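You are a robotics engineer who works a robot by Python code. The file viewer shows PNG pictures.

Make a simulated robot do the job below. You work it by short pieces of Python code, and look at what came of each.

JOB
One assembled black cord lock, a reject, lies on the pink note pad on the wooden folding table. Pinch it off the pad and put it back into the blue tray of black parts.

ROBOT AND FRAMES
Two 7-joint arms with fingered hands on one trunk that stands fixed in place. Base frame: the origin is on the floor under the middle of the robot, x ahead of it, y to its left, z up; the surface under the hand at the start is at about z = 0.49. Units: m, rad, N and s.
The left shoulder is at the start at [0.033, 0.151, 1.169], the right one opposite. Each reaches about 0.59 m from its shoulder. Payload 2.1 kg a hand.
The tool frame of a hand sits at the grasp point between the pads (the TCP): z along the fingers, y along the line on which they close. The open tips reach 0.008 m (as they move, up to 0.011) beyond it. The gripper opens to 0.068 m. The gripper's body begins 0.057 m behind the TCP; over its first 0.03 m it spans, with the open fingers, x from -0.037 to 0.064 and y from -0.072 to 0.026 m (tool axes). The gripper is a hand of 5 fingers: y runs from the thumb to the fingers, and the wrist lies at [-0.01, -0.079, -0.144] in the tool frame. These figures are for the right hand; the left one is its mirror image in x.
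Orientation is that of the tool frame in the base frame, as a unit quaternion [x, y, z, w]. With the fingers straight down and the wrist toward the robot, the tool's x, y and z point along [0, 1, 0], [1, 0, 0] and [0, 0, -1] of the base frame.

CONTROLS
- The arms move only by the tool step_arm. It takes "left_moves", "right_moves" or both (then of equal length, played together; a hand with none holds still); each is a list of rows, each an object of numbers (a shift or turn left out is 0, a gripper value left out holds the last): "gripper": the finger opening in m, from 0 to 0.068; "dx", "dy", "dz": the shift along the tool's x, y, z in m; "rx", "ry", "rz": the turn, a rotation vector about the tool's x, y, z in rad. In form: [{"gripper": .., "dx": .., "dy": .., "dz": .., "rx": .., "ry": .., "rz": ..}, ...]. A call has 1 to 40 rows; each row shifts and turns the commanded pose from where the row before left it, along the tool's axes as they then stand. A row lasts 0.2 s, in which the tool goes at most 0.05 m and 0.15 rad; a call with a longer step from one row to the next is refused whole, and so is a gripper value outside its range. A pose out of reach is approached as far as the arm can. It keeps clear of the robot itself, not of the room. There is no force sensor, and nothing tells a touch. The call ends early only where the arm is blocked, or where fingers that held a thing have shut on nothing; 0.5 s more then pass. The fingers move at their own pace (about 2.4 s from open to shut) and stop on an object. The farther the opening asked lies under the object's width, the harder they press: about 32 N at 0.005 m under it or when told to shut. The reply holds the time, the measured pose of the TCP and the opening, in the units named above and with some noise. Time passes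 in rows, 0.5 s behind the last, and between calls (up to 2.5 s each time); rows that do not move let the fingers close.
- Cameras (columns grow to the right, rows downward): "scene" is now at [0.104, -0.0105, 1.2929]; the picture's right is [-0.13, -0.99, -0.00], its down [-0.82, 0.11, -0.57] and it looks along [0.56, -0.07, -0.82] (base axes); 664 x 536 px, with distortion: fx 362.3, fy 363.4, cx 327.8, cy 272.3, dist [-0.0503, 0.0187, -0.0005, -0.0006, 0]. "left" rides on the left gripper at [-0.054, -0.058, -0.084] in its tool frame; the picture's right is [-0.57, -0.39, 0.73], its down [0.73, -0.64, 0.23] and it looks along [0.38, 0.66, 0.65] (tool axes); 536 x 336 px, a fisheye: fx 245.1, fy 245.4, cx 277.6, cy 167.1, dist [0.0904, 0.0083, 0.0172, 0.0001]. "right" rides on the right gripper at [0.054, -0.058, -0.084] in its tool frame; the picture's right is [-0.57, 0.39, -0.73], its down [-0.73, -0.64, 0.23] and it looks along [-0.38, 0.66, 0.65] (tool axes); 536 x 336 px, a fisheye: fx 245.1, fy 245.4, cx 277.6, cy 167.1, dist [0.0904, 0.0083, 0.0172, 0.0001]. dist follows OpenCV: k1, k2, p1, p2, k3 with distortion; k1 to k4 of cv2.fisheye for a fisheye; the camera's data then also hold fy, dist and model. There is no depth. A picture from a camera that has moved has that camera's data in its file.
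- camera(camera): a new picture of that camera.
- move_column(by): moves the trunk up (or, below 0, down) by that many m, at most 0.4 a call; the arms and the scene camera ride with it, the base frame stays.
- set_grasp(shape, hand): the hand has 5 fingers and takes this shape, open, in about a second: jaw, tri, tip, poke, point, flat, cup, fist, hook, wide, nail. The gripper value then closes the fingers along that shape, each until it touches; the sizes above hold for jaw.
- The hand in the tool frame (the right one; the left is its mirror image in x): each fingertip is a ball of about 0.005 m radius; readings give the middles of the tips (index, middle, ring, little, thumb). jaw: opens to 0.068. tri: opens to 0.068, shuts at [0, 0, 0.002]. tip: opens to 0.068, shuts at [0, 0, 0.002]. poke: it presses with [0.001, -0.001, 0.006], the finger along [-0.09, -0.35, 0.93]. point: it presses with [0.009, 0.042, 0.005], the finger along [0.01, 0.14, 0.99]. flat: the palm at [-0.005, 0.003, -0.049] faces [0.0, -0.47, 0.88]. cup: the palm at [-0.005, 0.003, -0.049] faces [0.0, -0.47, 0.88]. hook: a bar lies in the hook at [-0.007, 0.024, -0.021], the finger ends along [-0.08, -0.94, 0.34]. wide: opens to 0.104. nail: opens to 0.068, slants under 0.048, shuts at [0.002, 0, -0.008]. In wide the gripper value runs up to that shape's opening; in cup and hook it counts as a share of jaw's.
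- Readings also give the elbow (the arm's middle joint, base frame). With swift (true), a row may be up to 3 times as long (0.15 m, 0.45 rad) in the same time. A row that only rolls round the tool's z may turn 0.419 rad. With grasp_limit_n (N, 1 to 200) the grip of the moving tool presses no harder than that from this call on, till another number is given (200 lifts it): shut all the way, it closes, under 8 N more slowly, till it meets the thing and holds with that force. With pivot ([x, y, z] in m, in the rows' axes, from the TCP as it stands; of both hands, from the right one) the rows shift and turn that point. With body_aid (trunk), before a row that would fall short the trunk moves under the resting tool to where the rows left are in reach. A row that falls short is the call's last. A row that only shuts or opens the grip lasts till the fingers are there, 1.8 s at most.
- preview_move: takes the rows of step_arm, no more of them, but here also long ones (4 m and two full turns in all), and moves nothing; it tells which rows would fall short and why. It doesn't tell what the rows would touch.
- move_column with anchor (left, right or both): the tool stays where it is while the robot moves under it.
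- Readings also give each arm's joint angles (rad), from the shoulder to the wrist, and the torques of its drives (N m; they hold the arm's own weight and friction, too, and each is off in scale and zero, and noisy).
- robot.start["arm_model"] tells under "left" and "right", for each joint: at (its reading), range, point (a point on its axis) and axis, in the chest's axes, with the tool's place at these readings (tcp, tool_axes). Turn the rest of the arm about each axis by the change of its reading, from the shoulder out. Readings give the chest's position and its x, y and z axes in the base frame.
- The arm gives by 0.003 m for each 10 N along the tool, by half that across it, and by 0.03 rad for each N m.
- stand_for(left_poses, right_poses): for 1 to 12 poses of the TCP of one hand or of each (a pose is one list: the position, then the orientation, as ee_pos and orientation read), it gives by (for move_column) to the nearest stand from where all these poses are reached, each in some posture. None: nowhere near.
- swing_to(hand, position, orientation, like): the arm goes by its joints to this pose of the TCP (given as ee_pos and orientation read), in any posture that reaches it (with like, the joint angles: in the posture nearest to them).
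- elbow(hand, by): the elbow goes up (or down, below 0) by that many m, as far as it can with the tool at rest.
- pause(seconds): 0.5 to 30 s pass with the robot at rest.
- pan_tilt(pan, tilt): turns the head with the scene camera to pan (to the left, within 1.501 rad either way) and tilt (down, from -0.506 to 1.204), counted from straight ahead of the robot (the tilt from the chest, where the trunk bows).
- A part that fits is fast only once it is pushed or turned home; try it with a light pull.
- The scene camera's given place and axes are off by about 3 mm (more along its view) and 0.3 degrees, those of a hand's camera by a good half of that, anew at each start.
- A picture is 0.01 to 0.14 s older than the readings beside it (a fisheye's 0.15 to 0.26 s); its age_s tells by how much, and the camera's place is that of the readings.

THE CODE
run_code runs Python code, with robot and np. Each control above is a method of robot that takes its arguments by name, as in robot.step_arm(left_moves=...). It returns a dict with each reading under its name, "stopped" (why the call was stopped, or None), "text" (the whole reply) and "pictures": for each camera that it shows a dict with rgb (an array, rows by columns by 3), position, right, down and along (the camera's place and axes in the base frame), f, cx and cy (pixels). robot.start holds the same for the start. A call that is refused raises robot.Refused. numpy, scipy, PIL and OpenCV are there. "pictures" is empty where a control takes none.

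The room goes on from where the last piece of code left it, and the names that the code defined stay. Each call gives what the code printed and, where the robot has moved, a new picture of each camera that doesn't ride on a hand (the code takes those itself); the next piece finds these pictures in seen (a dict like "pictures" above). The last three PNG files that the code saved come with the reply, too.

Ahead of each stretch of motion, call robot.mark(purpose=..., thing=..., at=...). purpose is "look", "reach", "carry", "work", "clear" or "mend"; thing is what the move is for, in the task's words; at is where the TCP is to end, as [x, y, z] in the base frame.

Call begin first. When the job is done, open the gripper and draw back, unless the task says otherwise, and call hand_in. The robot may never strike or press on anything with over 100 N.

Request:
begin()

```text
The code runs in /workdir/runs/start0.
clock: 0.0
left_ee_pos: [0.3944, 0.0799, 0.8178]
left_orientation: [0.707, 0.707, 0.001, -0.001]
left_finger_gap: 0.0677
left_shape: jaw
left_fingertips: [[-0.0043, 0.0379, 0.0025], [0.0066, 0.0396, 0.0027], [0.0182, 0.0389, -0.0002], [0.028, 0.0376, -0.0117], [0.0006, -0.0391, 0.0002]]
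left_joint angles: [0.607, 0.387, -0.935, 1.415, 0.164, -1.047, 0.901]
left_joint torques: [6.26, 0.33, 0.55, 1.6, -0.15, 0.19, 0.11]
left_elbow: [0.1563, 0.2143, 0.995]
right_ee_pos: [0.3141, -0.2834, 0.797]
right_orientation: [0.707, 0.707, 0.0, 0.0]
right_finger_gap: 0.068
right_shape: jaw
right_fingertips: [[0.0041, 0.0382, 0.0012], [-0.0067, 0.0397, 0.0024], [-0.0186, 0.039, -0.0008], [-0.0278, 0.0371, -0.0118], [-0.0002, -0.0396, 0.0014]]
right_joint angles: [-0.061, 0.747, -0.141, 1.569, 0.63, -0.709, 0.157]
right_joint torques: [2.49, 3.56, 1.96, 1.12, 0.03, 0.26, 0.05]
right_elbow: [0.0369, -0.2978, 1.0026]
trunk travel left (down, up): [-0.409, 0.495]
chest position: [0.0187, -0.0015, 1.1711]
chest axes: [[0.998, 0.0001, -0.0632], [0.0, 1.0, 0.001], [0.0632, -0.001, 0.998]]
head pan, tilt: [-0.129, 0.965]
at 0 s; pictures: scene
```

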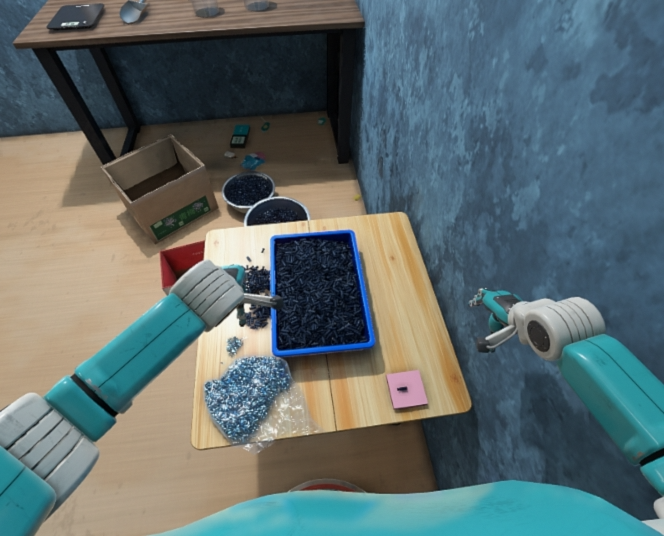

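```python
import cv2, json
from PIL import Image
print(robot.start.keys())
p=robot.start['pictures']['scene']
print({k:v for k,v in p.items() if k!='rgb'})
print(robot.start['arm_model'])
im=Image.fromarray(p['rgb'])
im.crop((370,355,450,425)).resize((960,840),Image.BICUBIC).save('a.png')
im.crop((180,190,500,470)).resize((1120,980),Image.BICUBIC).save('b.png')
r=robot.camera(camera='right')
q=r['pictures']['right']
print({k:v for k,v in q.items() if k!='rgb'})
Image.fromarray(q['rgb']).resize((1072,672),Image.BICUBIC).save('c.png')
```

```text
dict_keys(['stopped', 'text', 'clock', 'left_ee_pos', 'left_orientation', 'left_finger_gap', 'left_shape', 'left_fingertips', 'left_joint angles', 'left_joint torques', 'left_elbow', 'right_ee_pos', 'right_orientation', 'right_finger_gap', 'right_shape', 'right_fingertips', 'right_joint angles', 'right_joint torques', 'right_elbow', 'trunk travel left (down, up)', 'chest position', 'chest axes', 'head pan, tilt', 'pictures', 'arm_model'])
{'position': array([ 0.104 , -0.0105,  1.2929]), 'right': array([-1.284e-01, -9.917e-01, -6.000e-04]), 'down': array([-0.8174,  0.1061, -0.5662]), 'along': array([ 0.5616, -0.0722, -0.8243]), 'f': 362.3, 'cx': 327.8, 'cy': 272.3, 'fy': 363.4, 'dist': array([-0.0503,  0.0187, -0.0005, -0.0006,  0.    ]), 'model': 'radial', 'age_s': 0.04}
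{'left': {'at': [0.6072, 0.38659, -0.93585, 1.41633, 0.16371, -1.04807, 0.90007], 'range': [[-1.15192, 2.96706], [-0.40143, 2.56563], [-2.56563, 2.56563], [0.03491, 2.51327], [-2.86234, 2.86234], [-2.00713, 2.00713], [-3.00197, 3.00197]], 'point': [[0.0161, 0.0928, 0.0], [0.0161, 0.152, -0.0001], [0.0509, 0.1767, -0.0498], [0.1488, 0.2153, -0.1636], [0.2069, 0.1838, -0.1846], [0.3075, 0.0908, -0.1882], [0.3434, 0.0908, -0.2298]], 'axis': [[-0.0001, -1.0, 0.001], [0.8193, 0.0005, 0.5733], [-0.531, -0.3763, 0.7592], [-0.5314, -0.55, -0.6443], [-0.7339, 0.6788, 0.0259], [-0.5933, -0.6219, -0.5112], [-0.6531, 0.0006, 0.7573]], 'slides': [False, False, False, False, False, False, False], 'tcp': [0.396, 0.0808, -0.3265], 'tool_axes': [[0.0, 1.0, -0.0008], [0.9978, 0.0001, 0.0658], [0.0658, -0.0007, -0.9978]]}, 'right': {'at': [-0.06109, 0.7463, -0.14224, 1.56853, 0.63041, -0.70948, 0.1576], 'range': [[-1.15192, 2.96706], [-0.40143, 2.56563], [-2.56563, 2.56563], [0.03491, 2.51327], [-2.86234, 2.86234], [-2.00713, 2.00713], [-3.00197, 3.00197]], 'point': [[0.0161, -0.0905, 0.0002], [0.0161, -0.1497, 0.0002], [0.0133, -0.1942, -0.0478], [0.0317, -0.2955, -0.1636], [0.094, -0.3061, -0.1922], [0.2287, -0.2921, -0.2134], [0.2646, -0.2922, -0.2551]], 'axis': [[-0.0001, -1.0, 0.001], [-0.9983, 0.0001, 0.0577], [-0.0424, -0.6796, -0.7323], [0.1802, -0.7262, 0.6635], [0.9826, 0.1023, -0.1549], [0.1193, -0.9873, 0.1045], [0.6529, -0.0013, -0.7575]], 'slides': [False, False, False, False, False, False, False], 'tcp': [0.3172, -0.2824, -0.3517], 'tool_axes': [[-0.0004, 1.0, -0.0021], [0.9978, 0.0006, 0.0656], [0.0656, -0.002, -0.9978]]}}
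{'position': array([ 0.2569, -0.2297,  0.8802]), 'right': array([ 0.389 , -0.5655,  0.7273]), 'down': array([-0.6395, -0.734 , -0.2288]), 'along': array([ 0.6632, -0.3761, -0.6471]), 'f': 245.1, 'cx': 277.6, 'cy': 167.1, 'fy': 245.4, 'dist': array([0.0904, 0.0083, 0.0172, 0.0001]), 'model': 'fisheye', 'age_s': 0.235}
at 0 s; pictures: a.png, b.png, c.png
```

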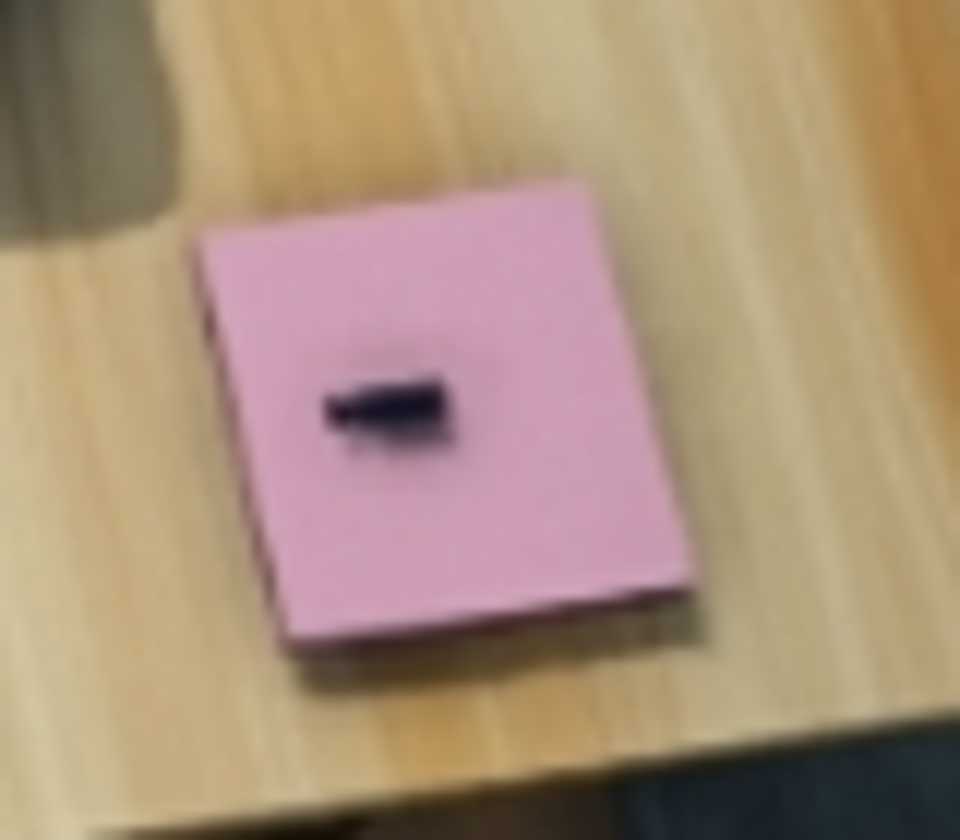

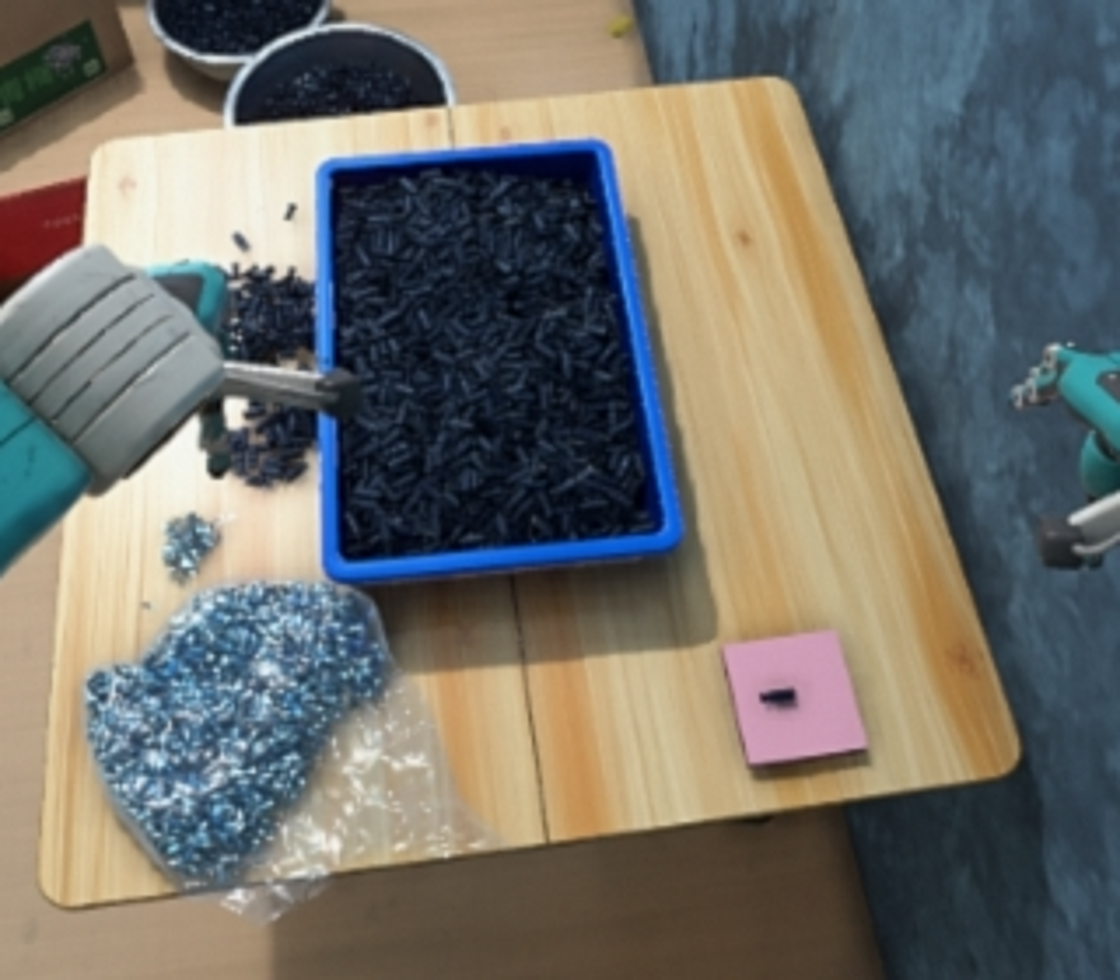

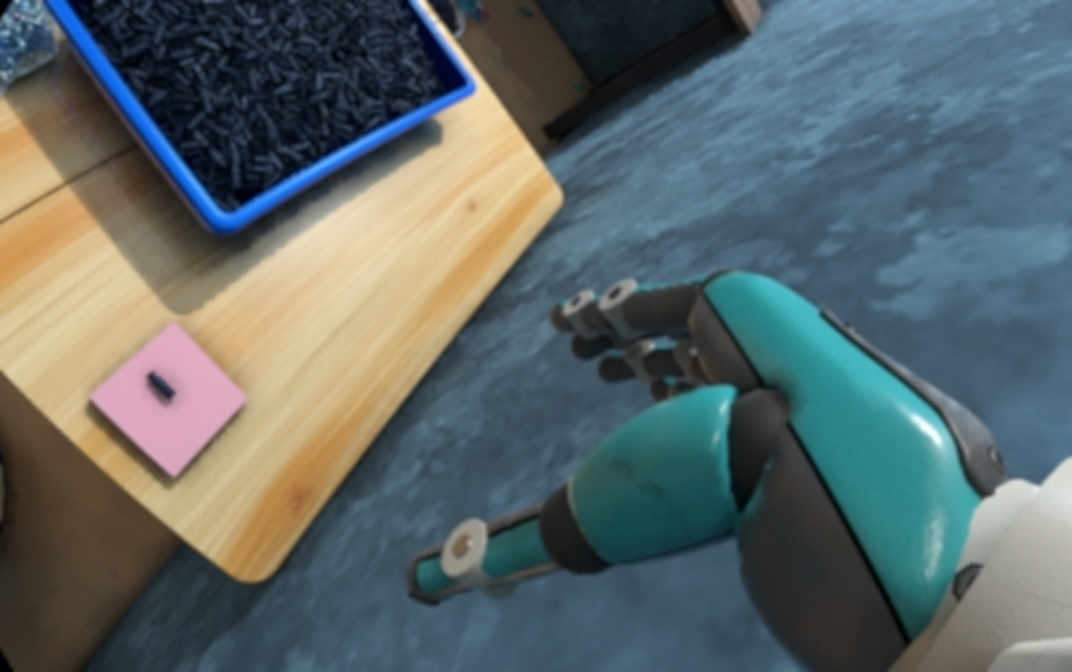

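```python
from scipy.spatial.transform import Rotation as Rot
def K(p): return np.array([[p['f'],0,p['cx']],[0,p.get('fy',p['f']),p['cy']],[0,0,1.]])
def Rm(p): return np.stack([p['right'],p['down'],p['along']],1)
def ray(p,uv):
    a=np.array(uv,float).reshape(1,1,2)
    if p['model']=='fisheye': n=cv2.fisheye.undistortPoints(a,K(p),np.array(p['dist'],float)).ravel()
    else: n=cv2.undistortPoints(a,K(p),np.array(p['dist'],float)).ravel()
    d=Rm(p)@np.array([n[0],n[1],1]); return np.array(p['position']),d/np.linalg.norm(d)
def onz(p,uv,z):
    o,d=ray(p,uv); return o+d*(z-o[2])/d[2]
def proj(p,X):
    X=np.atleast_2d(np.array(X,float)); c=(X-p['position'])@Rm(p)
    if p['model']=='fisheye':
        r=np.hypot(c[:,0],c[:,1]); th=np.arctan2(r,c[:,2]); k=p['dist']
        td=th*(1+k[0]*th**2+k[1]*th**4+k[2]*th**6+k[3]*th**8)
        return np.stack([p['f']*td*c[:,0]/r+p['cx'],p['fy']*td*c[:,1]/r+p['cy']],1)
    return cv2.projectPoints(c.reshape(-1,1,3),np.zeros(3),np.zeros(3),K(p),np.array(p['dist'],float))[0].reshape(-1,2)
def tri(*obs):
    A=np.zeros((3,3));b=np.zeros(3);rs=[ray(p,uv) for p,uv in obs]
    for o,d in rs:
        M=np.eye(3)-np.outer(d,d);A+=M;b+=M@o
    X=np.linalg.solve(A,b)
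    return X.round(4),[round(float(np.linalg.norm(np.cross(X-o,d))),4) for o,d in rs]
def crop(p,box,s,name,pts=None):
    im=Image.fromarray(p['rgb']).crop(box); im=im.resize((im.width*s,im.height*s),Image.BICUBIC)
    a=np.array(im)
    if pts is not None:
        for u,v in pts: cv2.drawMarker(a,(int((u+.5-box[0])*s),int((v+.5-box[1])*s)),(0,255,0),cv2.MARKER_CROSS,12,1)
    Image.fromarray(a).save(name)
S0=p;R0=q
L0=robot.camera(camera='left')['pictures']['left']
crop(R0,(35,150,135,250),9,'a.png')
crop(L0,(0,0,536,336),2,'b.png')
sc=lambda x,y:(370+x/12-.5,355+y/12-.5)
rc=lambda x,y:(x/2-.5,y/2-.5)
for n,a,b in [('FL',sc(198,235),rc(174,321)),('FR',sc(585,178),rc(246,399)),('NR',sc(697,582),rc(174,476)),('NL',sc(288,642),rc(90,399)),('lock',sc(388,405),rc(160,386))]:
    print(n,tri((S0,a),(R0,b)))
bc=lambda x,y:(180+x/3.5-.5,190+y/3.5-.5)
for n,a,b in [('trayNR',bc(675,540),rc(224,226)),('trayFR',bc(605,145),rc(470,87)),('knot',bc(743,238),rc(472,206)),('knot2',bc(962,660),rc(298,497))]:
    print(n,tri((S0,a),(R0,b)))
```

```text
FL (array([ 0.3602, -0.1786,  0.4772]), [0.0012, 0.0012])
FR (array([ 0.3619, -0.258 ,  0.4699]), [0.0028, 0.0028])
NR (array([ 0.2824, -0.2569,  0.4789]), [0.0028, 0.0028])
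NL (array([ 0.2819, -0.1799,  0.4771]), [0.0032, 0.0032])
lock (array([ 0.3207, -0.2066,  0.4822]), [0.0027, 0.0027])
trayNR (array([ 0.42  , -0.1533,  0.5231]), [0.0001, 0.0001])
trayFR (array([ 0.7495, -0.1618,  0.5334]), [0.0003, 0.0003])
knot (array([ 0.6937, -0.2721,  0.471 ]), [0.0034, 0.0034])
knot2 (array([ 0.3354, -0.3444,  0.4523]), [0.0032, 0.0032])
at 0 s; pictures: a.png, b.png
```

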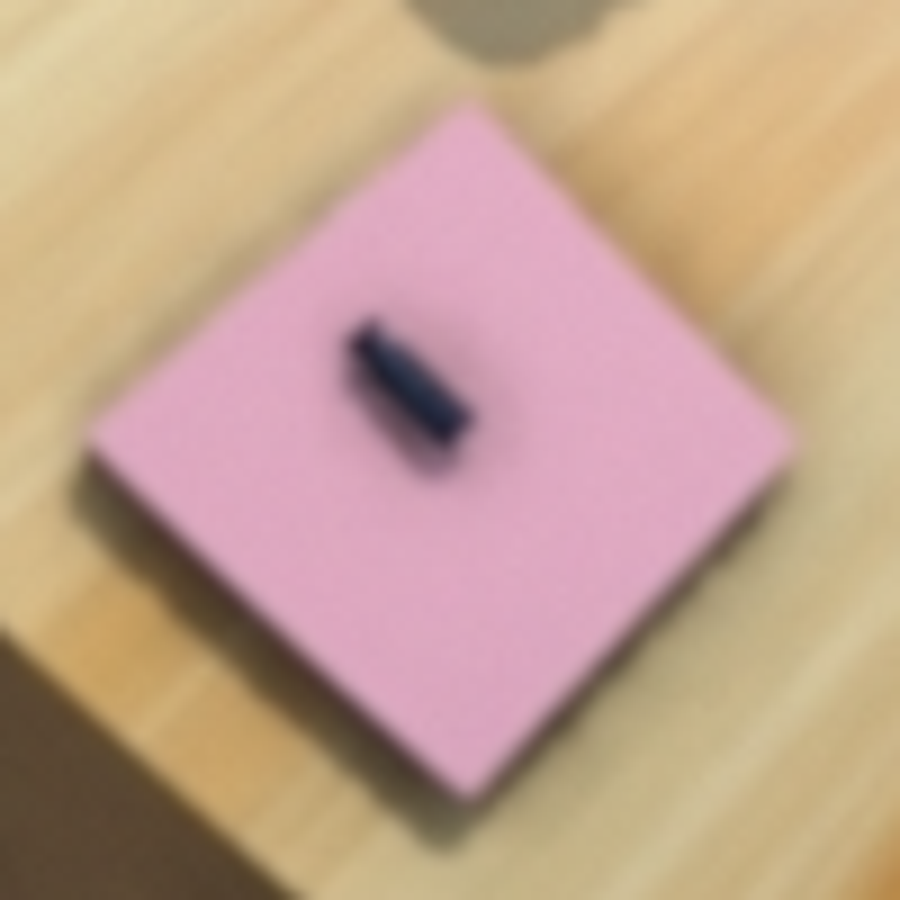

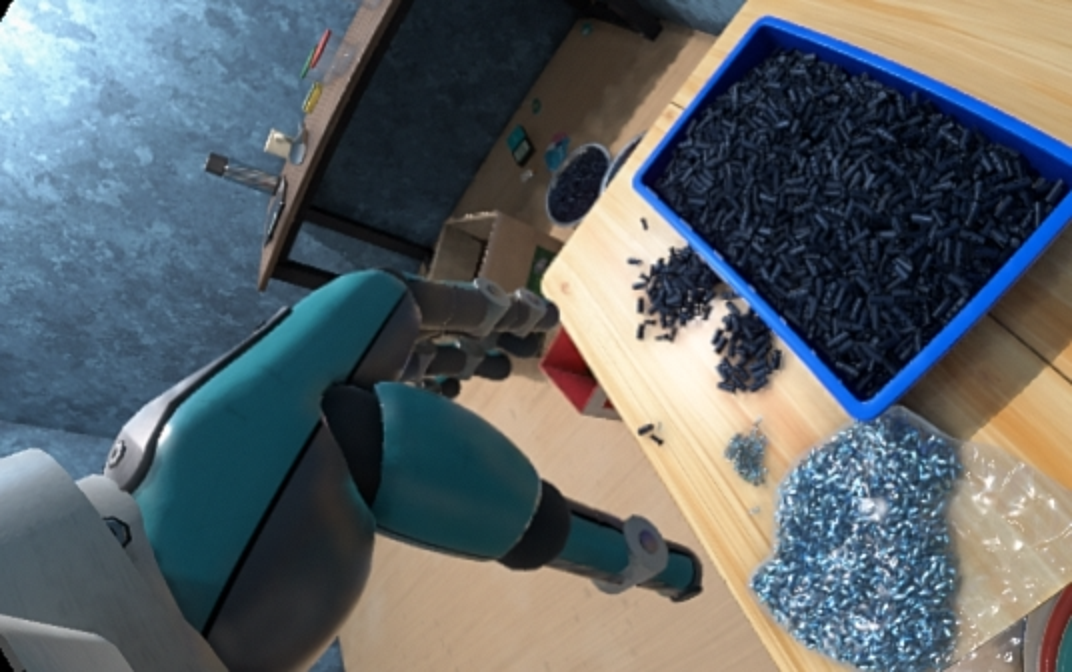

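```python
for n,a,b in [('trayNL',bc(333,573),rc(863,411)),('trayFL',bc(323,166),rc(640,183)),('trayFR',bc(603,146),rc(767,21)),('knotL',bc(126,184),rc(564,290)),('part',bc(291,211),rc(644,223)),('part2',bc(241,241),rc(634,261)),('spring',bc(146,604),rc(756,510))]:
    print(n,tri((S0,a),(L0,b)))
print('trayFR LR',tri((R0,rc(468,87)),(L0,rc(767,21))))
r9=lambda x,y:(35+x/9-.5,150+y/9-.5)
for z in (0.475,0.485,0.495,0.505):
    a=np.array([onz(S0,u,z) for u in (sc(198,235),sc(585,178),sc(697,582),sc(288,642))])
    b=np.array([onz(R0,u,z) for u in (r9(470,88),r9(803,440),r9(468,803),r9(85,437))])
    print(z,a.mean(0).round(4),np.linalg.norm(a-np.roll(a,1,0),axis=1).round(4),b.mean(0).round(4),np.linalg.norm(b-np.roll(b,1,0),axis=1).round(4))
    print('  lock',[onz(S0,u,z+.004).round(4) for u in (sc(325,411),sc(447,400))],[onz(R0,u,z+.004).round(4) for u in (r9(358,332),r9(462,433))])
qd=[0.7071,0.7071,0,0]
print(robot.stand_for(right_poses=[[0.318,-0.205,0.49]+qd])['text'])
print(robot.stand_for(right_poses=[[0.318,-0.205,0.49]+qd,[0.50,-0.08,0.55]+qd,[0.50,-0.08,0.62]+qd])['text'])
```

```text
trayNL (array([0.4264, 0.064 , 0.5226]), [0.0044, 0.0044])
trayFL (array([0.7544, 0.0535, 0.5345]), [0.006, 0.006])
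trayFR (array([ 0.7219, -0.1563,  0.561 ]), [0.0033, 0.0033])
knotL (array([0.8112, 0.2272, 0.4752]), [0.0027, 0.0027])
part (array([0.7352, 0.0845, 0.5092]), [0.0041, 0.0041])
part2 (array([0.7263, 0.1268, 0.4914]), [0.0044, 0.0044])
spring (array([0.4425, 0.1996, 0.4611]), [0.0043, 0.0043])
trayFR LR (array([ 0.7305, -0.1634,  0.547 ]), [0.0022, 0.0022])
0.475 [ 0.324  -0.2175  0.475 ] [0.0769 0.077  0.0776 0.0774] [ 0.3198 -0.2192  0.475 ] [0.0811 0.0811 0.0809 0.0802]
  lock [array([ 0.3247, -0.1945,  0.479 ]), array([ 0.3236, -0.2177,  0.479 ])] [array([ 0.3194, -0.1961,  0.479 ]), array([ 0.3199, -0.2188,  0.479 ])]
0.485 [ 0.3213 -0.215   0.485 ] [0.0759 0.0761 0.0766 0.0765] [ 0.3182 -0.2194  0.485 ] [0.0791 0.0791 0.0789 0.0782]
  lock [array([ 0.322 , -0.1922,  0.489 ]), array([ 0.3209, -0.2152,  0.489 ])] [array([ 0.3179, -0.197 ,  0.489 ]), array([ 0.3183, -0.219 ,  0.489 ])]
0.495 [ 0.3187 -0.2125  0.495 ] [0.075  0.0751 0.0757 0.0755] [ 0.3167 -0.2197  0.495 ] [0.0771 0.0771 0.0769 0.0762]
  lock [array([ 0.3193, -0.19  ,  0.499 ]), array([ 0.3182, -0.2126,  0.499 ])] [array([ 0.3163, -0.1978,  0.499 ]), array([ 0.3168, -0.2193,  0.499 ])]
0.505 [ 0.316 -0.21   0.505] [0.074  0.0742 0.0747 0.0746] [ 0.3151 -0.22    0.505 ] [0.0751 0.0751 0.0749 0.0742]
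  lock [array([ 0.3166, -0.1877,  0.509 ]), array([ 0.3155, -0.2101,  0.509 ])] [array([ 0.3148, -0.1986,  0.509 ]), array([ 0.3152, -0.2196,  0.509 ])]
by: -0.3
by: -0.4
at 0 s; pictures: scene
```

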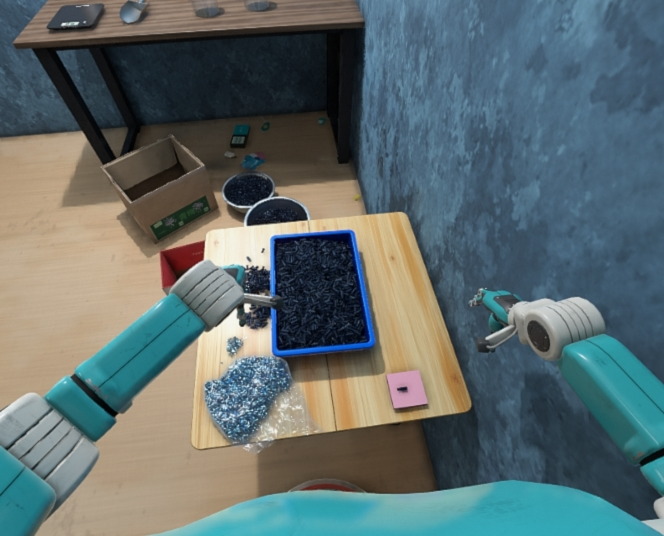

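```python
RD=Rot.from_quat(qd)
def ori(yaw=0,pitch=0):
    return (Rot.from_euler('z',yaw)*Rot.from_euler('y',-pitch)*RD)
def sf(**k):
    try: return robot.stand_for(**k)['text']
    except Exception as e: return str(e)
for z in (0.49,0.5,0.52,0.54,0.56,0.58,0.6,0.63,0.66):
    print(z,sf(right_poses=[[0.316,-0.208,z]+qd]))
for x,y in ((0.47,-0.1),(0.5,-0.08)):
  for yaw in (0,0.3):
    for pt in (0,0.2,0.4,0.6):
        print(x,y,yaw,pt,sf(right_poses=[[x,y,0.545]+list(ori(yaw,pt).as_quat())]))
for z in (0.818,0.75,0.7,0.65):
    print('left',z,sf(left_poses=[[0.3944,0.08,z]+qd],right_poses=[[0.316,-0.208,0.495]+qd]), sf(left_poses=[[0.3944,0.08,z]+qd],right_poses=[[0.316,-0.208,0.495]+qd,[0.48,-0.09,0.545]+qd]))
```

```text
0.49 by: -0.3
0.5 by: -0.3
0.52 by: -0.3
0.54 by: -0.3
0.56 by: -0.2
0.58 by: -0.2
0.6 by: -0.2
0.63 by: -0.2
0.66 by: -0.1
0.47 -0.1 0 0 by: -0.4
0.47 -0.1 0 0.2 by: -0.4
0.47 -0.1 0 0.4 by: -0.4
0.47 -0.1 0 0.6 by: -0.4
0.47 -0.1 0.3 0 by: -0.4
0.47 -0.1 0.3 0.2 by: -0.4
0.47 -0.1 0.3 0.4 by: -0.4
0.47 -0.1 0.3 0.6 by: -0.4
0.5 -0.08 0 0 by: -0.4
0.5 -0.08 0 0.2 by: -0.4
0.5 -0.08 0 0.4 by: -0.4
0.5 -0.08 0 0.6 by: -0.4
0.5 -0.08 0.3 0 by: -0.4
0.5 -0.08 0.3 0.2 by: -0.4
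0.5 -0.08 0.3 0.4 by: -0.4
0.5 -0.08 0.3 0.6 by: -0.4
left 0.818 by: -0.3 by: -0.4
left 0.75 by: -0.3 by: -0.4
left 0.7 by: -0.3 by: -0.4
left 0.65 by: -0.3 by: -0.4
at 0 s; pictures: scene
```

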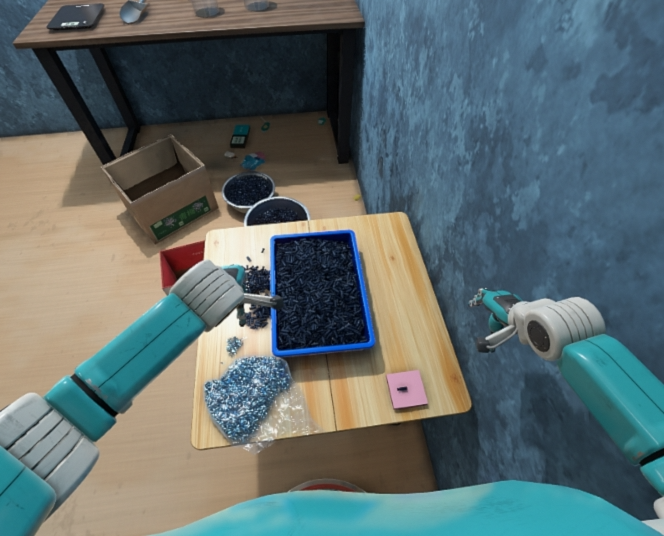

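```python
print('wall/floor',[onz(S0,u,0).round(3) for u in ((437,485),(422,425),(366,212),(357,170))])
print('table',[onz(S0,u,0.49).round(3) for u in ((471,408),(404,212),(206,232),(191,447))])
print('tray',[onz(S0,u,0.55).round(3) for u in (bc(333,573),bc(323,166),bc(603,146),bc(675,540))])
print('trayR',[onz(R0,u,0.55).round(3) for u in (rc(224,226),rc(470,87))])
print('trayL',[onz(L0,u,0.55).round(3) for u in (rc(863,411),rc(640,183),rc(767,21))])
AM=robot.start['arm_model']
def fk(side,q,cp,ca):
    m=AM[side]; R=np.eye(3); t=np.zeros(3); pts=[]
    for i in range(7):
        a=np.array(m['axis'][i]);a/=np.linalg.norm(a);pt=np.array(m['point'][i])
        pts.append(R@pt+t)
        Ri=Rot.from_rotvec(a*(q[i]-m['at'][i])).as_matrix()
        t=R@(pt-Ri@pt)+t; R=R@Ri
    C=np.array(ca).T
    return cp+C@(R@np.array(m['tcp'])+t), C@R@np.array(m['tool_axes']).T, np.array([cp+C@x for x in pts])
from scipy.optimize import least_squares
def ik(side,P,Rt,q0,cp,ca):
    rg=np.array(AM[side]['range'])
    def f(q):
        x,R,_=fk(side,q,cp,ca)
        return np.r_[(x-P)*10,Rot.from_matrix(R@Rt.as_matrix().T).as_rotvec(),(q-q0)*0.02]
    s=least_squares(f,np.clip(q0,rg[:,0]+.03,rg[:,1]-.03),bounds=(rg[:,0]+.02,rg[:,1]-.02))
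    return s.x,np.linalg.norm(s.fun[:6])
cp0=np.array(robot.start['chest position']);ca0=robot.start['chest axes']
for side in ('left','right'):
    qq=np.array(robot.start[side+'_joint angles'])
    for by in np.arange(0,-0.41,-0.05):
        cp=cp0+[0,0,by]
        qq,e=ik(side,np.array(robot.start[side+'_ee_pos']),RD,qq,cp,ca0)
        print(side,round(by,2),qq.round(2),round(e,4),fk(side,qq,cp,ca0)[2][3].round(3))
for by in (-0.3,-0.33,-0.36,-0.39):
    cp=cp0+[0,0,by];qq=np.array(robot.start['right_joint angles'])
    for P in ([0.316,-0.208,0.58],[0.316,-0.208,0.495],[0.47,-0.1,0.6],[0.47,-0.1,0.54],[0.49,-0.09,0.54]):
        qq,e=ik('right',np.array(P),RD,qq,cp,ca0)
        print(by,P,qq.round(2),round(e,4),fk('right',qq,cp,ca0)[2][3].round(3))
```

```text
wall/floor [array([ 0.142, -0.36 ,  0.   ]), array([ 0.322, -0.36 ,  0.   ]), array([ 1.315, -0.355,  0.   ]), array([ 1.626, -0.366,  0.   ])]
table [array([ 0.259, -0.343,  0.49 ]), array([ 0.841, -0.34 ,  0.49 ]), array([0.838, 0.254, 0.49 ]), array([0.258, 0.252, 0.49 ])]
tray [array([0.415, 0.066, 0.55 ]), array([0.743, 0.058, 0.55 ]), array([ 0.735, -0.157,  0.55 ]), array([ 0.409, -0.148,  0.55 ])]
trayR [array([ 0.408, -0.159,  0.55 ]), array([ 0.726, -0.165,  0.55 ])]
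trayL [array([0.42 , 0.057, 0.55 ]), array([0.735, 0.047, 0.55 ]), array([ 0.73 , -0.163,  0.55 ])]
left 0.0 [ 0.61  0.38 -0.94  1.39  0.17 -1.04  0.9 ] 0.0 [0.158 0.213 0.999]
left -0.05 [ 0.66  0.44 -0.9   1.61  0.25 -1.24  0.87] 0.0001 [0.164 0.226 0.959]
left -0.1 [ 0.74  0.47 -0.86  1.76  0.33 -1.43  0.85] 0.0001 [0.176 0.232 0.922]
left -0.15 [ 0.85  0.47 -0.8   1.86  0.42 -1.6   0.84] 0.0001 [0.191 0.233 0.889]
left -0.2 [ 0.97  0.45 -0.75  1.89  0.52 -1.76  0.82] 0.0001 [0.208 0.229 0.86 ]
left -0.25 [ 1.12  0.41 -0.7   1.87  0.6  -1.9   0.8 ] 0.0001 [0.225 0.222 0.836]
left -0.3 [ 1.31  0.39 -0.7   1.8   0.72 -1.99  0.81] 0.0002 [0.239 0.218 0.824]
left -0.35 [ 1.56  0.41 -0.79  1.67  0.9  -1.99  0.85] 0.0003 [0.243 0.22  0.823]
left -0.4 [ 1.78  0.37 -0.85  1.48  1.02 -1.99  0.81] 0.0003 [0.24  0.213 0.818]
right 0.0 [-0.05  0.74 -0.15  1.55  0.63 -0.7   0.15] 0.0 [ 0.042 -0.296  1.004]
right -0.05 [-0.11  0.84 -0.05  1.78  0.66 -0.87  0.25] 0.0002 [ 0.035 -0.313  0.971]
right -0.1 [-0.14  0.94  0.06  1.95  0.74 -1.03  0.32] 0.0001 [ 0.035 -0.329  0.94 ]
right -0.15 [-0.12  1.04  0.17  2.07  0.86 -1.18  0.38] 0.0001 [ 0.04  -0.341  0.91 ]
right -0.2 [-0.05  1.14  0.26  2.14  1.   -1.31  0.42] 0.0001 [ 0.049 -0.352  0.882]
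right -0.25 [ 0.08  1.27  0.28  2.14  1.16 -1.41  0.47] 0.0002 [ 0.06  -0.362  0.862]
right -0.3 [ 0.13  1.54  0.28  2.09  1.4  -1.33  0.53] 0.0006 [ 0.059 -0.37   0.873]
right -0.35 [ 0.09  1.77  0.4   1.98  1.63 -1.3   0.5 ] 0.0004 [ 0.057 -0.364  0.873]
right -0.4 [ 0.05  1.94  0.51  1.81  1.81 -1.33  0.42] 0.0003 [ 0.058 -0.351  0.859]
-0.3 [0.316, -0.208, 0.58] [-0.01  0.69 -0.15  2.07  0.41 -1.21  0.45] 0.0005 [ 0.047 -0.287  0.697]
-0.3 [0.316, -0.208, 0.495] [-0.03  0.56 -0.25  1.71  0.29 -0.86  0.38] 0.0002 [ 0.043 -0.262  0.68 ]
-0.3 [0.47, -0.1, 0.6] [ 0.79  0.12 -0.42  1.15  0.16 -1.18  0.36] 0.0008 [ 0.197 -0.168  0.723]
-0.3 [0.47, -0.1, 0.54] [ 0.78  0.07 -0.44  0.85  0.13 -0.89  0.36] 0.0003 [ 0.196 -0.156  0.721]
-0.3 [0.49, -0.09, 0.54] [ 1.01 -0.05 -0.44  0.36  0.14 -0.66  0.32] 0.0031 [ 0.225 -0.13   0.763]
-0.33 [0.316, -0.208, 0.58] [ 0.03  0.75 -0.13  2.16  0.48 -1.32  0.49] 0.0006 [ 0.056 -0.297  0.677]
-0.33 [0.316, -0.208, 0.495] [-0.03  0.63 -0.24  1.85  0.33 -0.98  0.43] 0.0002 [ 0.043 -0.275  0.658]
-0.33 [0.47, -0.1, 0.6] [ 0.83  0.15 -0.44  1.24  0.2  -1.3   0.38] 0.0008 [ 0.203 -0.174  0.7  ]
-0.33 [0.47, -0.1, 0.54] [ 0.78  0.12 -0.47  1.03  0.16 -1.04  0.38] 0.0002 [ 0.196 -0.166  0.691]
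-0.33 [0.49, -0.09, 0.54] [ 0.92  0.03 -0.47  0.73  0.16 -0.92  0.36] 0.0005 [ 0.216 -0.147  0.715]
-0.36 [0.316, -0.208, 0.58] [ 0.1   0.81 -0.11  2.24  0.56 -1.42  0.54] 0.0006 [ 0.066 -0.308  0.659]
-0.36 [0.316, -0.208, 0.495] [-0.02  0.7  -0.22  1.98  0.37 -1.09  0.48] 0.0002 [ 0.046 -0.288  0.638]
-0.36 [0.47, -0.1, 0.6] [ 0.89  0.18 -0.47  1.31  0.25 -1.4   0.4 ] 0.0009 [ 0.21  -0.18   0.681]
-0.36 [0.47, -0.1, 0.54] [ 0.81  0.16 -0.5   1.15  0.21 -1.17  0.41] 0.0001 [ 0.199 -0.175  0.666]
-0.36 [0.49, -0.09, 0.54] [ 0.93  0.08 -0.51  0.91  0.2  -1.07  0.39] 0.0003 [ 0.216 -0.157  0.685]
-0.39 [0.316, -0.208, 0.58] [ 0.19  0.88 -0.11  2.29  0.66 -1.52  0.59] 0.0007 [ 0.079 -0.317  0.643]
-0.39 [0.316, -0.208, 0.495] [ 0.01  0.78 -0.21  2.09  0.44 -1.19  0.54] 0.0003 [ 0.052 -0.301  0.62 ]
-0.39 [0.47, -0.1, 0.6] [ 0.97  0.21 -0.5   1.35  0.31 -1.49  0.42] 0.0009 [ 0.219 -0.185  0.665]
-0.39 [0.47, -0.1, 0.54] [ 0.86  0.2  -0.53  1.24  0.26 -1.28  0.43] 0.0001 [ 0.205 -0.182  0.645]
-0.39 [0.49, -0.09, 0.54] [ 0.96  0.12 -0.54  1.02  0.25 -1.19  0.41] 0.0002 [ 0.22  -0.165  0.662]
at 0 s; pictures: none, as the robot has not moved
```

```python
import time
def rows_to(P0,R0_,wps,grip=None):
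    # wps: list of (P,R) absolute poses, one per row
    out=[];P=np.array(P0,float);R=R0_
    for i,(Pn,Rn) in enumerate(wps):
        d=R.inv().apply(np.array(Pn)-P); rv=(R.inv()*Rn).as_rotvec()
        r=dict(dx=float(d[0]),dy=float(d[1]),dz=float(d[2]),rx=float(rv[0]),ry=float(rv[1]),rz=float(rv[2]))
        if grip is not None: r['gripper']=float(grip[i] if hasattr(grip,'__len__') else grip)
        out.append(r);P=np.array(Pn,float);R=Rn
    return out
P0=np.array(robot.start['right_ee_pos'])
for T in ([0.316,-0.208,0.85],[0.316,-0.208,0.70],[0.316,-0.208,0.5],[0.48,-0.09,0.545]):
    t=time.time();r=robot.preview_move(right_moves=rows_to(P0,RD,[(T,RD)]));print(T,r['text'],list(r.keys()),time.time()-t)
t=time.time();r=robot.stand_for(right_poses=[[0.316,-0.208,0.5]+qd]);print(r,time.time()-t)
for x in (0.15,0.3,0.4,0.5,0.55,0.6,0.7):
    print(x,[(z,sf(right_poses=[[x,-0.2,z]+qd])[4:]) for z in (0.25,0.3,0.35,0.4,0.45,0.5,0.55,0.6,0.65,0.7,0.75,0.8)])
```

```text
[0.316, -0.208, 0.85] every row is in reach
right fingertips at the last pose, as now bent (base frame): [[0.353, -0.204, 0.849], [0.354, -0.215, 0.848], [0.354, -0.226, 0.851], [0.352, -0.236, 0.863], [0.276, -0.208, 0.85]] ['stopped', 'text', 'every row is in reach', 'right fingertips at the last pose, as now bent (base frame)', 'pictures'] 0.1280968189239502
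[0.316, -0.208, 0.7] every row is in reach
right fingertips at the last pose, as now bent (base frame): [[0.353, -0.204, 0.699], [0.354, -0.215, 0.698], [0.354, -0.226, 0.701], [0.352, -0.236, 0.713], [0.276, -0.208, 0.7]] ['stopped', 'text', 'every row is in reach', 'right fingertips at the last pose, as now bent (base frame)', 'pictures'] 0.11749982833862305
[0.316, -0.208, 0.5] right hand would fall short: row 1 (row 1: the arm is stretched; short by 0.182 m and 0.0 rad; the last pose is in reach with the trunk moved by -0.2 m; with body_aid the robot looks for a place from which the rows are in reach)
right fingertips at the last pose, as now bent (base frame): [[0.353, -0.204, 0.499], [0.354, -0.215, 0.498], [0.354, -0.226, 0.501], [0.352, -0.236, 0.513], [0.276, -0.208, 0.5]] ['stopped', 'text', 'right hand would fall short', 'right fingertips at the last pose, as now bent (base frame)', 'pictures'] 0.5142524242401123
[0.48, -0.09, 0.545] right hand would fall short: row 1 (row 1: the arm is stretched; short by 0.222 m and 0.0 rad; the last pose is in reach with the trunk moved by -0.3 m; with body_aid the robot looks for a place from which the rows are in reach)
right fingertips at the last pose, as now bent (base frame): [[0.517, -0.086, 0.544], [0.518, -0.097, 0.543], [0.518, -0.108, 0.546], [0.516, -0.118, 0.558], [0.44, -0.09, 0.545]] ['stopped', 'text', 'right hand would fall short', 'right fingertips at the last pose, as now bent (base frame)', 'pictures'] 0.6964917182922363
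{'stopped': None, 'text': 'by: -0.3', 'by': -0.3, 'pictures': {}} 0.11330080032348633
0.15 [(0.25, '-0.4'), (0.3, '-0.4'), (0.35, '-0.4'), (0.4, '-0.3'), (0.45, '-0.3'), (0.5, '-0.2'), (0.55, '-0.2'), (0.6, '-0.1'), (0.65, '-0.1'), (0.7, '0.0'), (0.75, '0.0'), (0.8, '0.0')]
0.3 [(0.25, '-0.4'), (0.3, '-0.4'), (0.35, '-0.4'), (0.4, '-0.4'), (0.45, '-0.3'), (0.5, '-0.3'), (0.55, '-0.2'), (0.6, '-0.2'), (0.65, '-0.1'), (0.7, '-0.1'), (0.75, '0.0'), (0.8, '0.0')]
0.4 [(0.25, 'None'), (0.3, '-0.4'), (0.35, '-0.4'), (0.4, '-0.4'), (0.45, '-0.4'), (0.5, '-0.3'), (0.55, '-0.3'), (0.6, '-0.3'), (0.65, '-0.2'), (0.7, '-0.2'), (0.75, '-0.1'), (0.8, '-0.1')]
0.5 [(0.25, 'None'), (0.3, 'None'), (0.35, 'None'), (0.4, '-0.4'), (0.45, '-0.4'), (0.5, '-0.4'), (0.55, '-0.4'), (0.6, '-0.4'), (0.65, '-0.4'), (0.7, '-0.4'), (0.75, '-0.3'), (0.8, '-0.3')]
0.55 [(0.25, 'None'), (0.3, 'None'), (0.35, 'None'), (0.4, 'None'), (0.45, 'None'), (0.5, '-0.4'), (0.55, '-0.4'), (0.6, '-0.4'), (0.65, '-0.4'), (0.7, '-0.4'), (0.75, 'None'), (0.8, 'None')]
0.6 [(0.25, 'None'), (0.3, 'None'), (0.35, 'None'), (0.4, 'None'), (0.45, 'None'), (0.5, 'None'), (0.55, 'None'), (0.6, 'None'), (0.65, 'None'), (0.7, 'None'), (0.75, 'None'), (0.8, 'None')]
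0.7 [(0.25, 'None'), (0.3, 'None'), (0.35, 'None'), (0.4, 'None'), (0.45, 'None'), (0.5, 'None'), (0.55, 'None'), (0.6, 'None'), (0.65, 'None'), (0.7, 'None'), (0.75, 'None'), (0.8, 'None')]
at 0 s; pictures: scene
```

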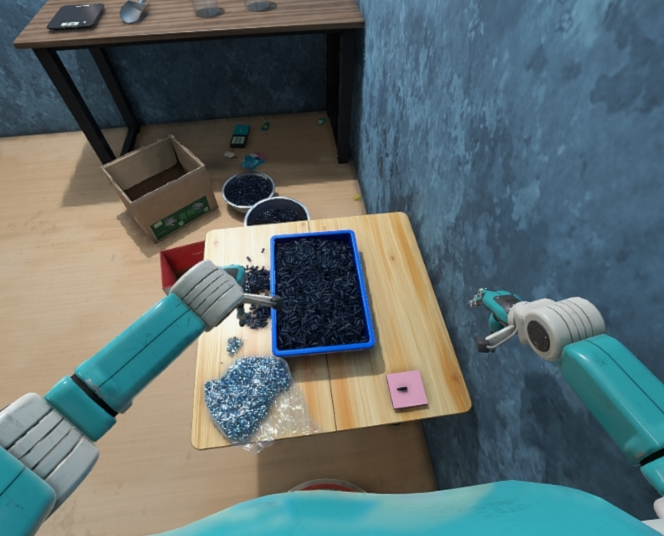

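```python
def show(r,side='right'):
    print('stopped',r['stopped'],'t',r['clock'])
    for k in ('ee_pos','orientation','finger_gap','fingertips','elbow','joint angles','joint torques'): print(' ',k,r[side+'_'+k])
    print('  left',r['left_ee_pos'],r['left_elbow'],'chest',r['chest position'],r['chest axes'][0])
def ease(n): 
    t=np.arange(1,n+1)/n; return t*t*(3-2*t)
robot.mark(purpose='reach',thing='black cord lock on the pink note pad',at=[0.317,-0.209,0.553])
r=robot.set_grasp(shape='nail',hand='right');show(r)
T=np.array([0.317,-0.210,0.853])
s=ease(8)
wps=[(P0+(T-P0)*np.array([a,a,a**1.5]),RD) for a in s]
r=robot.step_arm(right_moves=rows_to(P0,RD,wps,grip=0.02));show(r)
```

```text
stopped None t 0.9
  ee_pos [0.3143, -0.2832, 0.797]
  orientation [0.707, 0.707, 0.0, -0.001]
  finger_gap 0.068
  fingertips [[0.0004, 0.0369, 0.0002], [-0.0059, -0.0017, -0.0276], [-0.017, -0.0033, -0.0351], [-0.0248, -0.0067, -0.0364], [-0.0003, -0.0373, -0.0014]]
  elbow [0.0369, -0.2978, 1.0026]
  joint angles [-0.059, 0.747, -0.143, 1.567, 0.632, -0.71, 0.157]
  joint torques [2.54, 3.5, 1.85, 1.09, 0.03, 0.24, 0.07]
  left [0.3947, 0.0802, 0.8181] [0.1551, 0.2154, 0.9991] chest [0.0187, -0.0015, 1.1711] [0.998, 0.0001, -0.0632]
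stopped None t 3.6
  ee_pos [0.3162, -0.2094, 0.8531]
  orientation [0.707, 0.707, 0.0, -0.001]
  finger_gap 0.0188
  fingertips [[0.001, 0.0149, -0.0073], [-0.0051, -0.0021, -0.0308], [-0.0157, -0.0057, -0.0369], [-0.0245, -0.0057, -0.0405], [0.0005, -0.0156, -0.0074]]
  elbow [0.0396, -0.278, 0.9885]
  joint angles [-0.042, 0.637, -0.154, 1.986, 0.374, -1.117, 0.403]
  joint torques [2.14, 3.09, 1.79, 1.62, -0.07, 0.18, 0.11]
  left [0.3949, 0.0802, 0.8181] [0.1551, 0.2154, 0.9991] chest [0.0187, -0.0011, 1.1711] [0.998, 0.0, -0.0632]
at 4 s; pictures: scene
```

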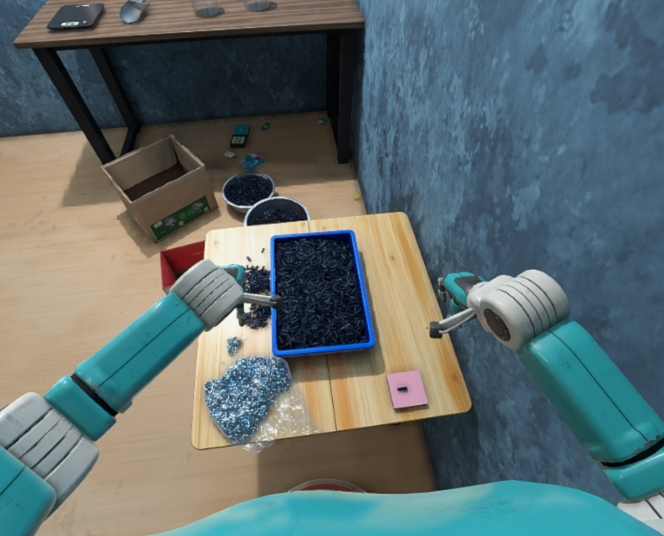

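```python
R1=robot.camera(camera='right')['pictures']['right']
crop(R1,(0,0,536,336),2,'a.png')
def padmask(p):
    a=p['rgb'].astype(float); return (a[...,2]-a[...,1])
def pad_edge_pts(p,guess):
    # subpixel pad outline from the pink channel along normals of the projected square
    from scipy.ndimage import map_coordinates
    a=p['rgb'].astype(float)
    pk=(a[...,2]-a[...,1])
    out=[]
    c=proj(p,np.mean(guess,0))[0]
    for i in range(4):
        A,B=guess[i],guess[(i+1)%4];pts=[]
        for t in np.linspace(.15,.85,15):
            u=proj(p,A+(B-A)*t)[0];u2=proj(p,A+(B-A)*(t+.01))[0]
            d=(u2-u)/np.linalg.norm(u2-u);n=np.array([-d[1],d[0]])
            if n@(u-c)<0:n=-n
            ss=np.arange(-7,7,.1);uv=u+ss[:,None]*n
            if uv.min()<1 or uv[:,0].max()>a.shape[1]-2 or uv[:,1].max()>a.shape[0]-2: continue
            v=map_coordinates(a[...,2],[uv[:,1],uv[:,0]],order=3)
            g=-np.gradient(v);k=np.argmax(g);pts.append(uv[k])
        out.append(np.array(pts))
    return out
def sq(cx,cy,z,w,yaw):
    c,s=np.cos(yaw),np.sin(yaw)
    return np.array([[cx+w/2*(a*c-b*s),cy+w/2*(a*s+b*c),z] for a,b in ((1,1),(1,-1),(-1,-1),(-1,1))])
def fitpad(views,x0):
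    def f(x):
        G=sq(*x);res=[]
        for p,E in views:
            for i in range(4):
                A,B=G[i],G[(i+1)%4]
                n=np.cross(A-p['position'],B-p['position']);n/=np.linalg.norm(n)
                res+=[n@ray(p,u)[1]*p['f'] for u in E[i]]
        return np.array(res)
    s=least_squares(f,x0,loss='soft_l1',f_scale=.5,x_scale=[.001]*4+[.01]);return s.x.round(4),np.std(s.fun)
x0=[0.3165,-0.2195,0.497,0.076,0]
E0=pad_edge_pts(R0,sq(*x0));E1=pad_edge_pts(R1,sq(*x0))
print(fitpad([(R0,E0),(R1,E1)],x0))
u=proj(R1,[0.3165,-0.2195,0.497])[0].astype(int)
crop(R1,(u[0]-50,u[1]-50,u[0]+50,u[1]+50),9,'b.png',np.vstack(E1))
```

```text
(array([ 0.3166, -0.2198,  0.4909,  0.0776,  0.0005]), np.float64(0.23650163392083554))
at 4 s; pictures: a.png, b.png
```

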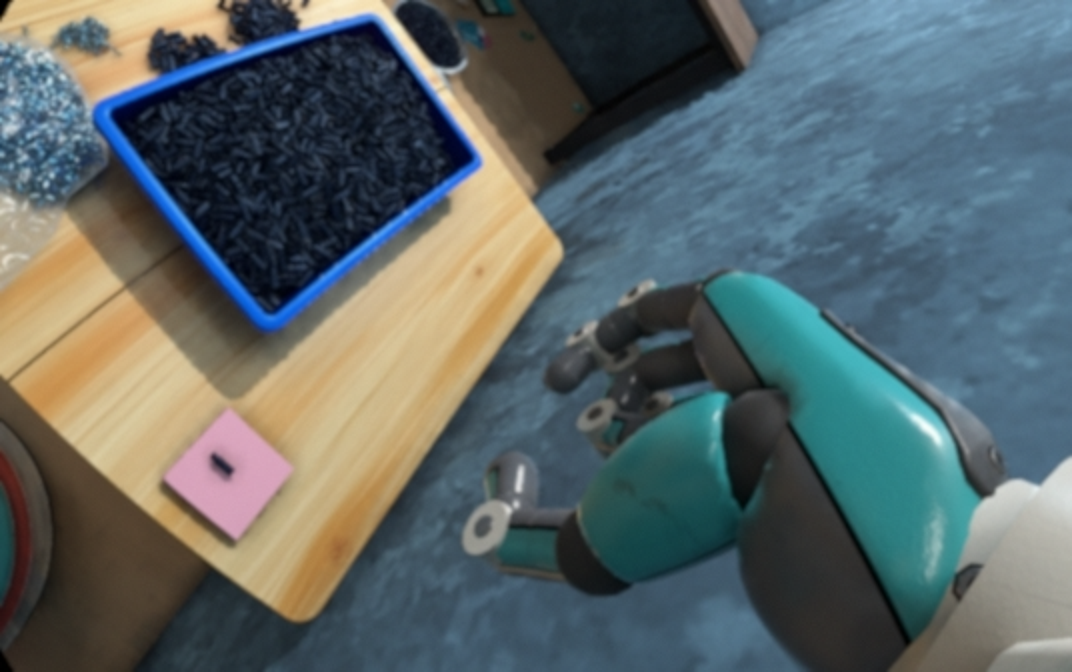

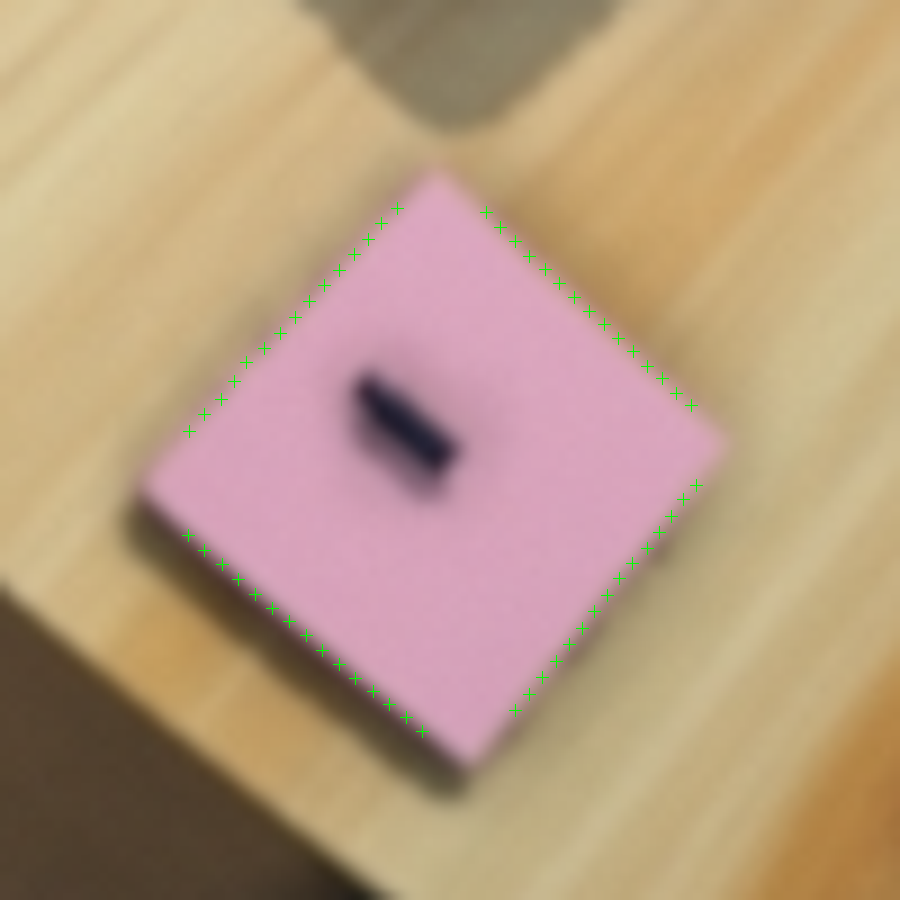

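```python
robot.mark(purpose='reach',thing='black cord lock on the pink note pad',at=[0.317,-0.210,0.553])
r=robot.move_column(by=-0.3,anchor='left');show(r);print(r['text'][:300])
R2=robot.camera(camera='right')['pictures']['right']
crop(R2,(0,0,536,336),2,'a.png')
```

```text
stopped None t 8.7
  ee_pos [0.3159, -0.209, 0.5546]
  orientation [0.707, 0.707, 0.0, 0.0]
  finger_gap 0.0188
  fingertips [[0.001, 0.0149, -0.0073], [-0.0051, -0.0021, -0.0308], [-0.0157, -0.0057, -0.0369], [-0.0245, -0.0057, -0.0405], [0.0005, -0.0156, -0.0074]]
  elbow [0.0387, -0.2776, 0.6931]
  joint angles [-0.091, 0.634, -0.037, 2.173, 0.34, -1.117, 0.41]
  joint torques [1.39, 2.07, 1.35, 1.11, -0.06, 0.31, 0.06]
  left [0.3956, 0.0795, 0.8184] [0.2714, 0.2436, 0.8356] chest [0.0568, -0.0005, 0.8701] [0.9704, 0.0001, -0.2413]
clock: 8.7
left_ee_pos: [0.3956, 0.0795, 0.8184]
left_orientation: [0.707, 0.707, 0.0, -0.001]
left_finger_gap: 0.0678
left_shape: jaw
left_fingertips: [[-0.0043, 0.0379, 0.0025], [0.0066, 0.0396, 0.0027], [0.0182, 0.0389, -0.0002], [0.028, 0.0376, -0.0117], [0.0006, -0.0391, 0.0002]]
left_joint ang
at 9 s; pictures: scene, a.png
```

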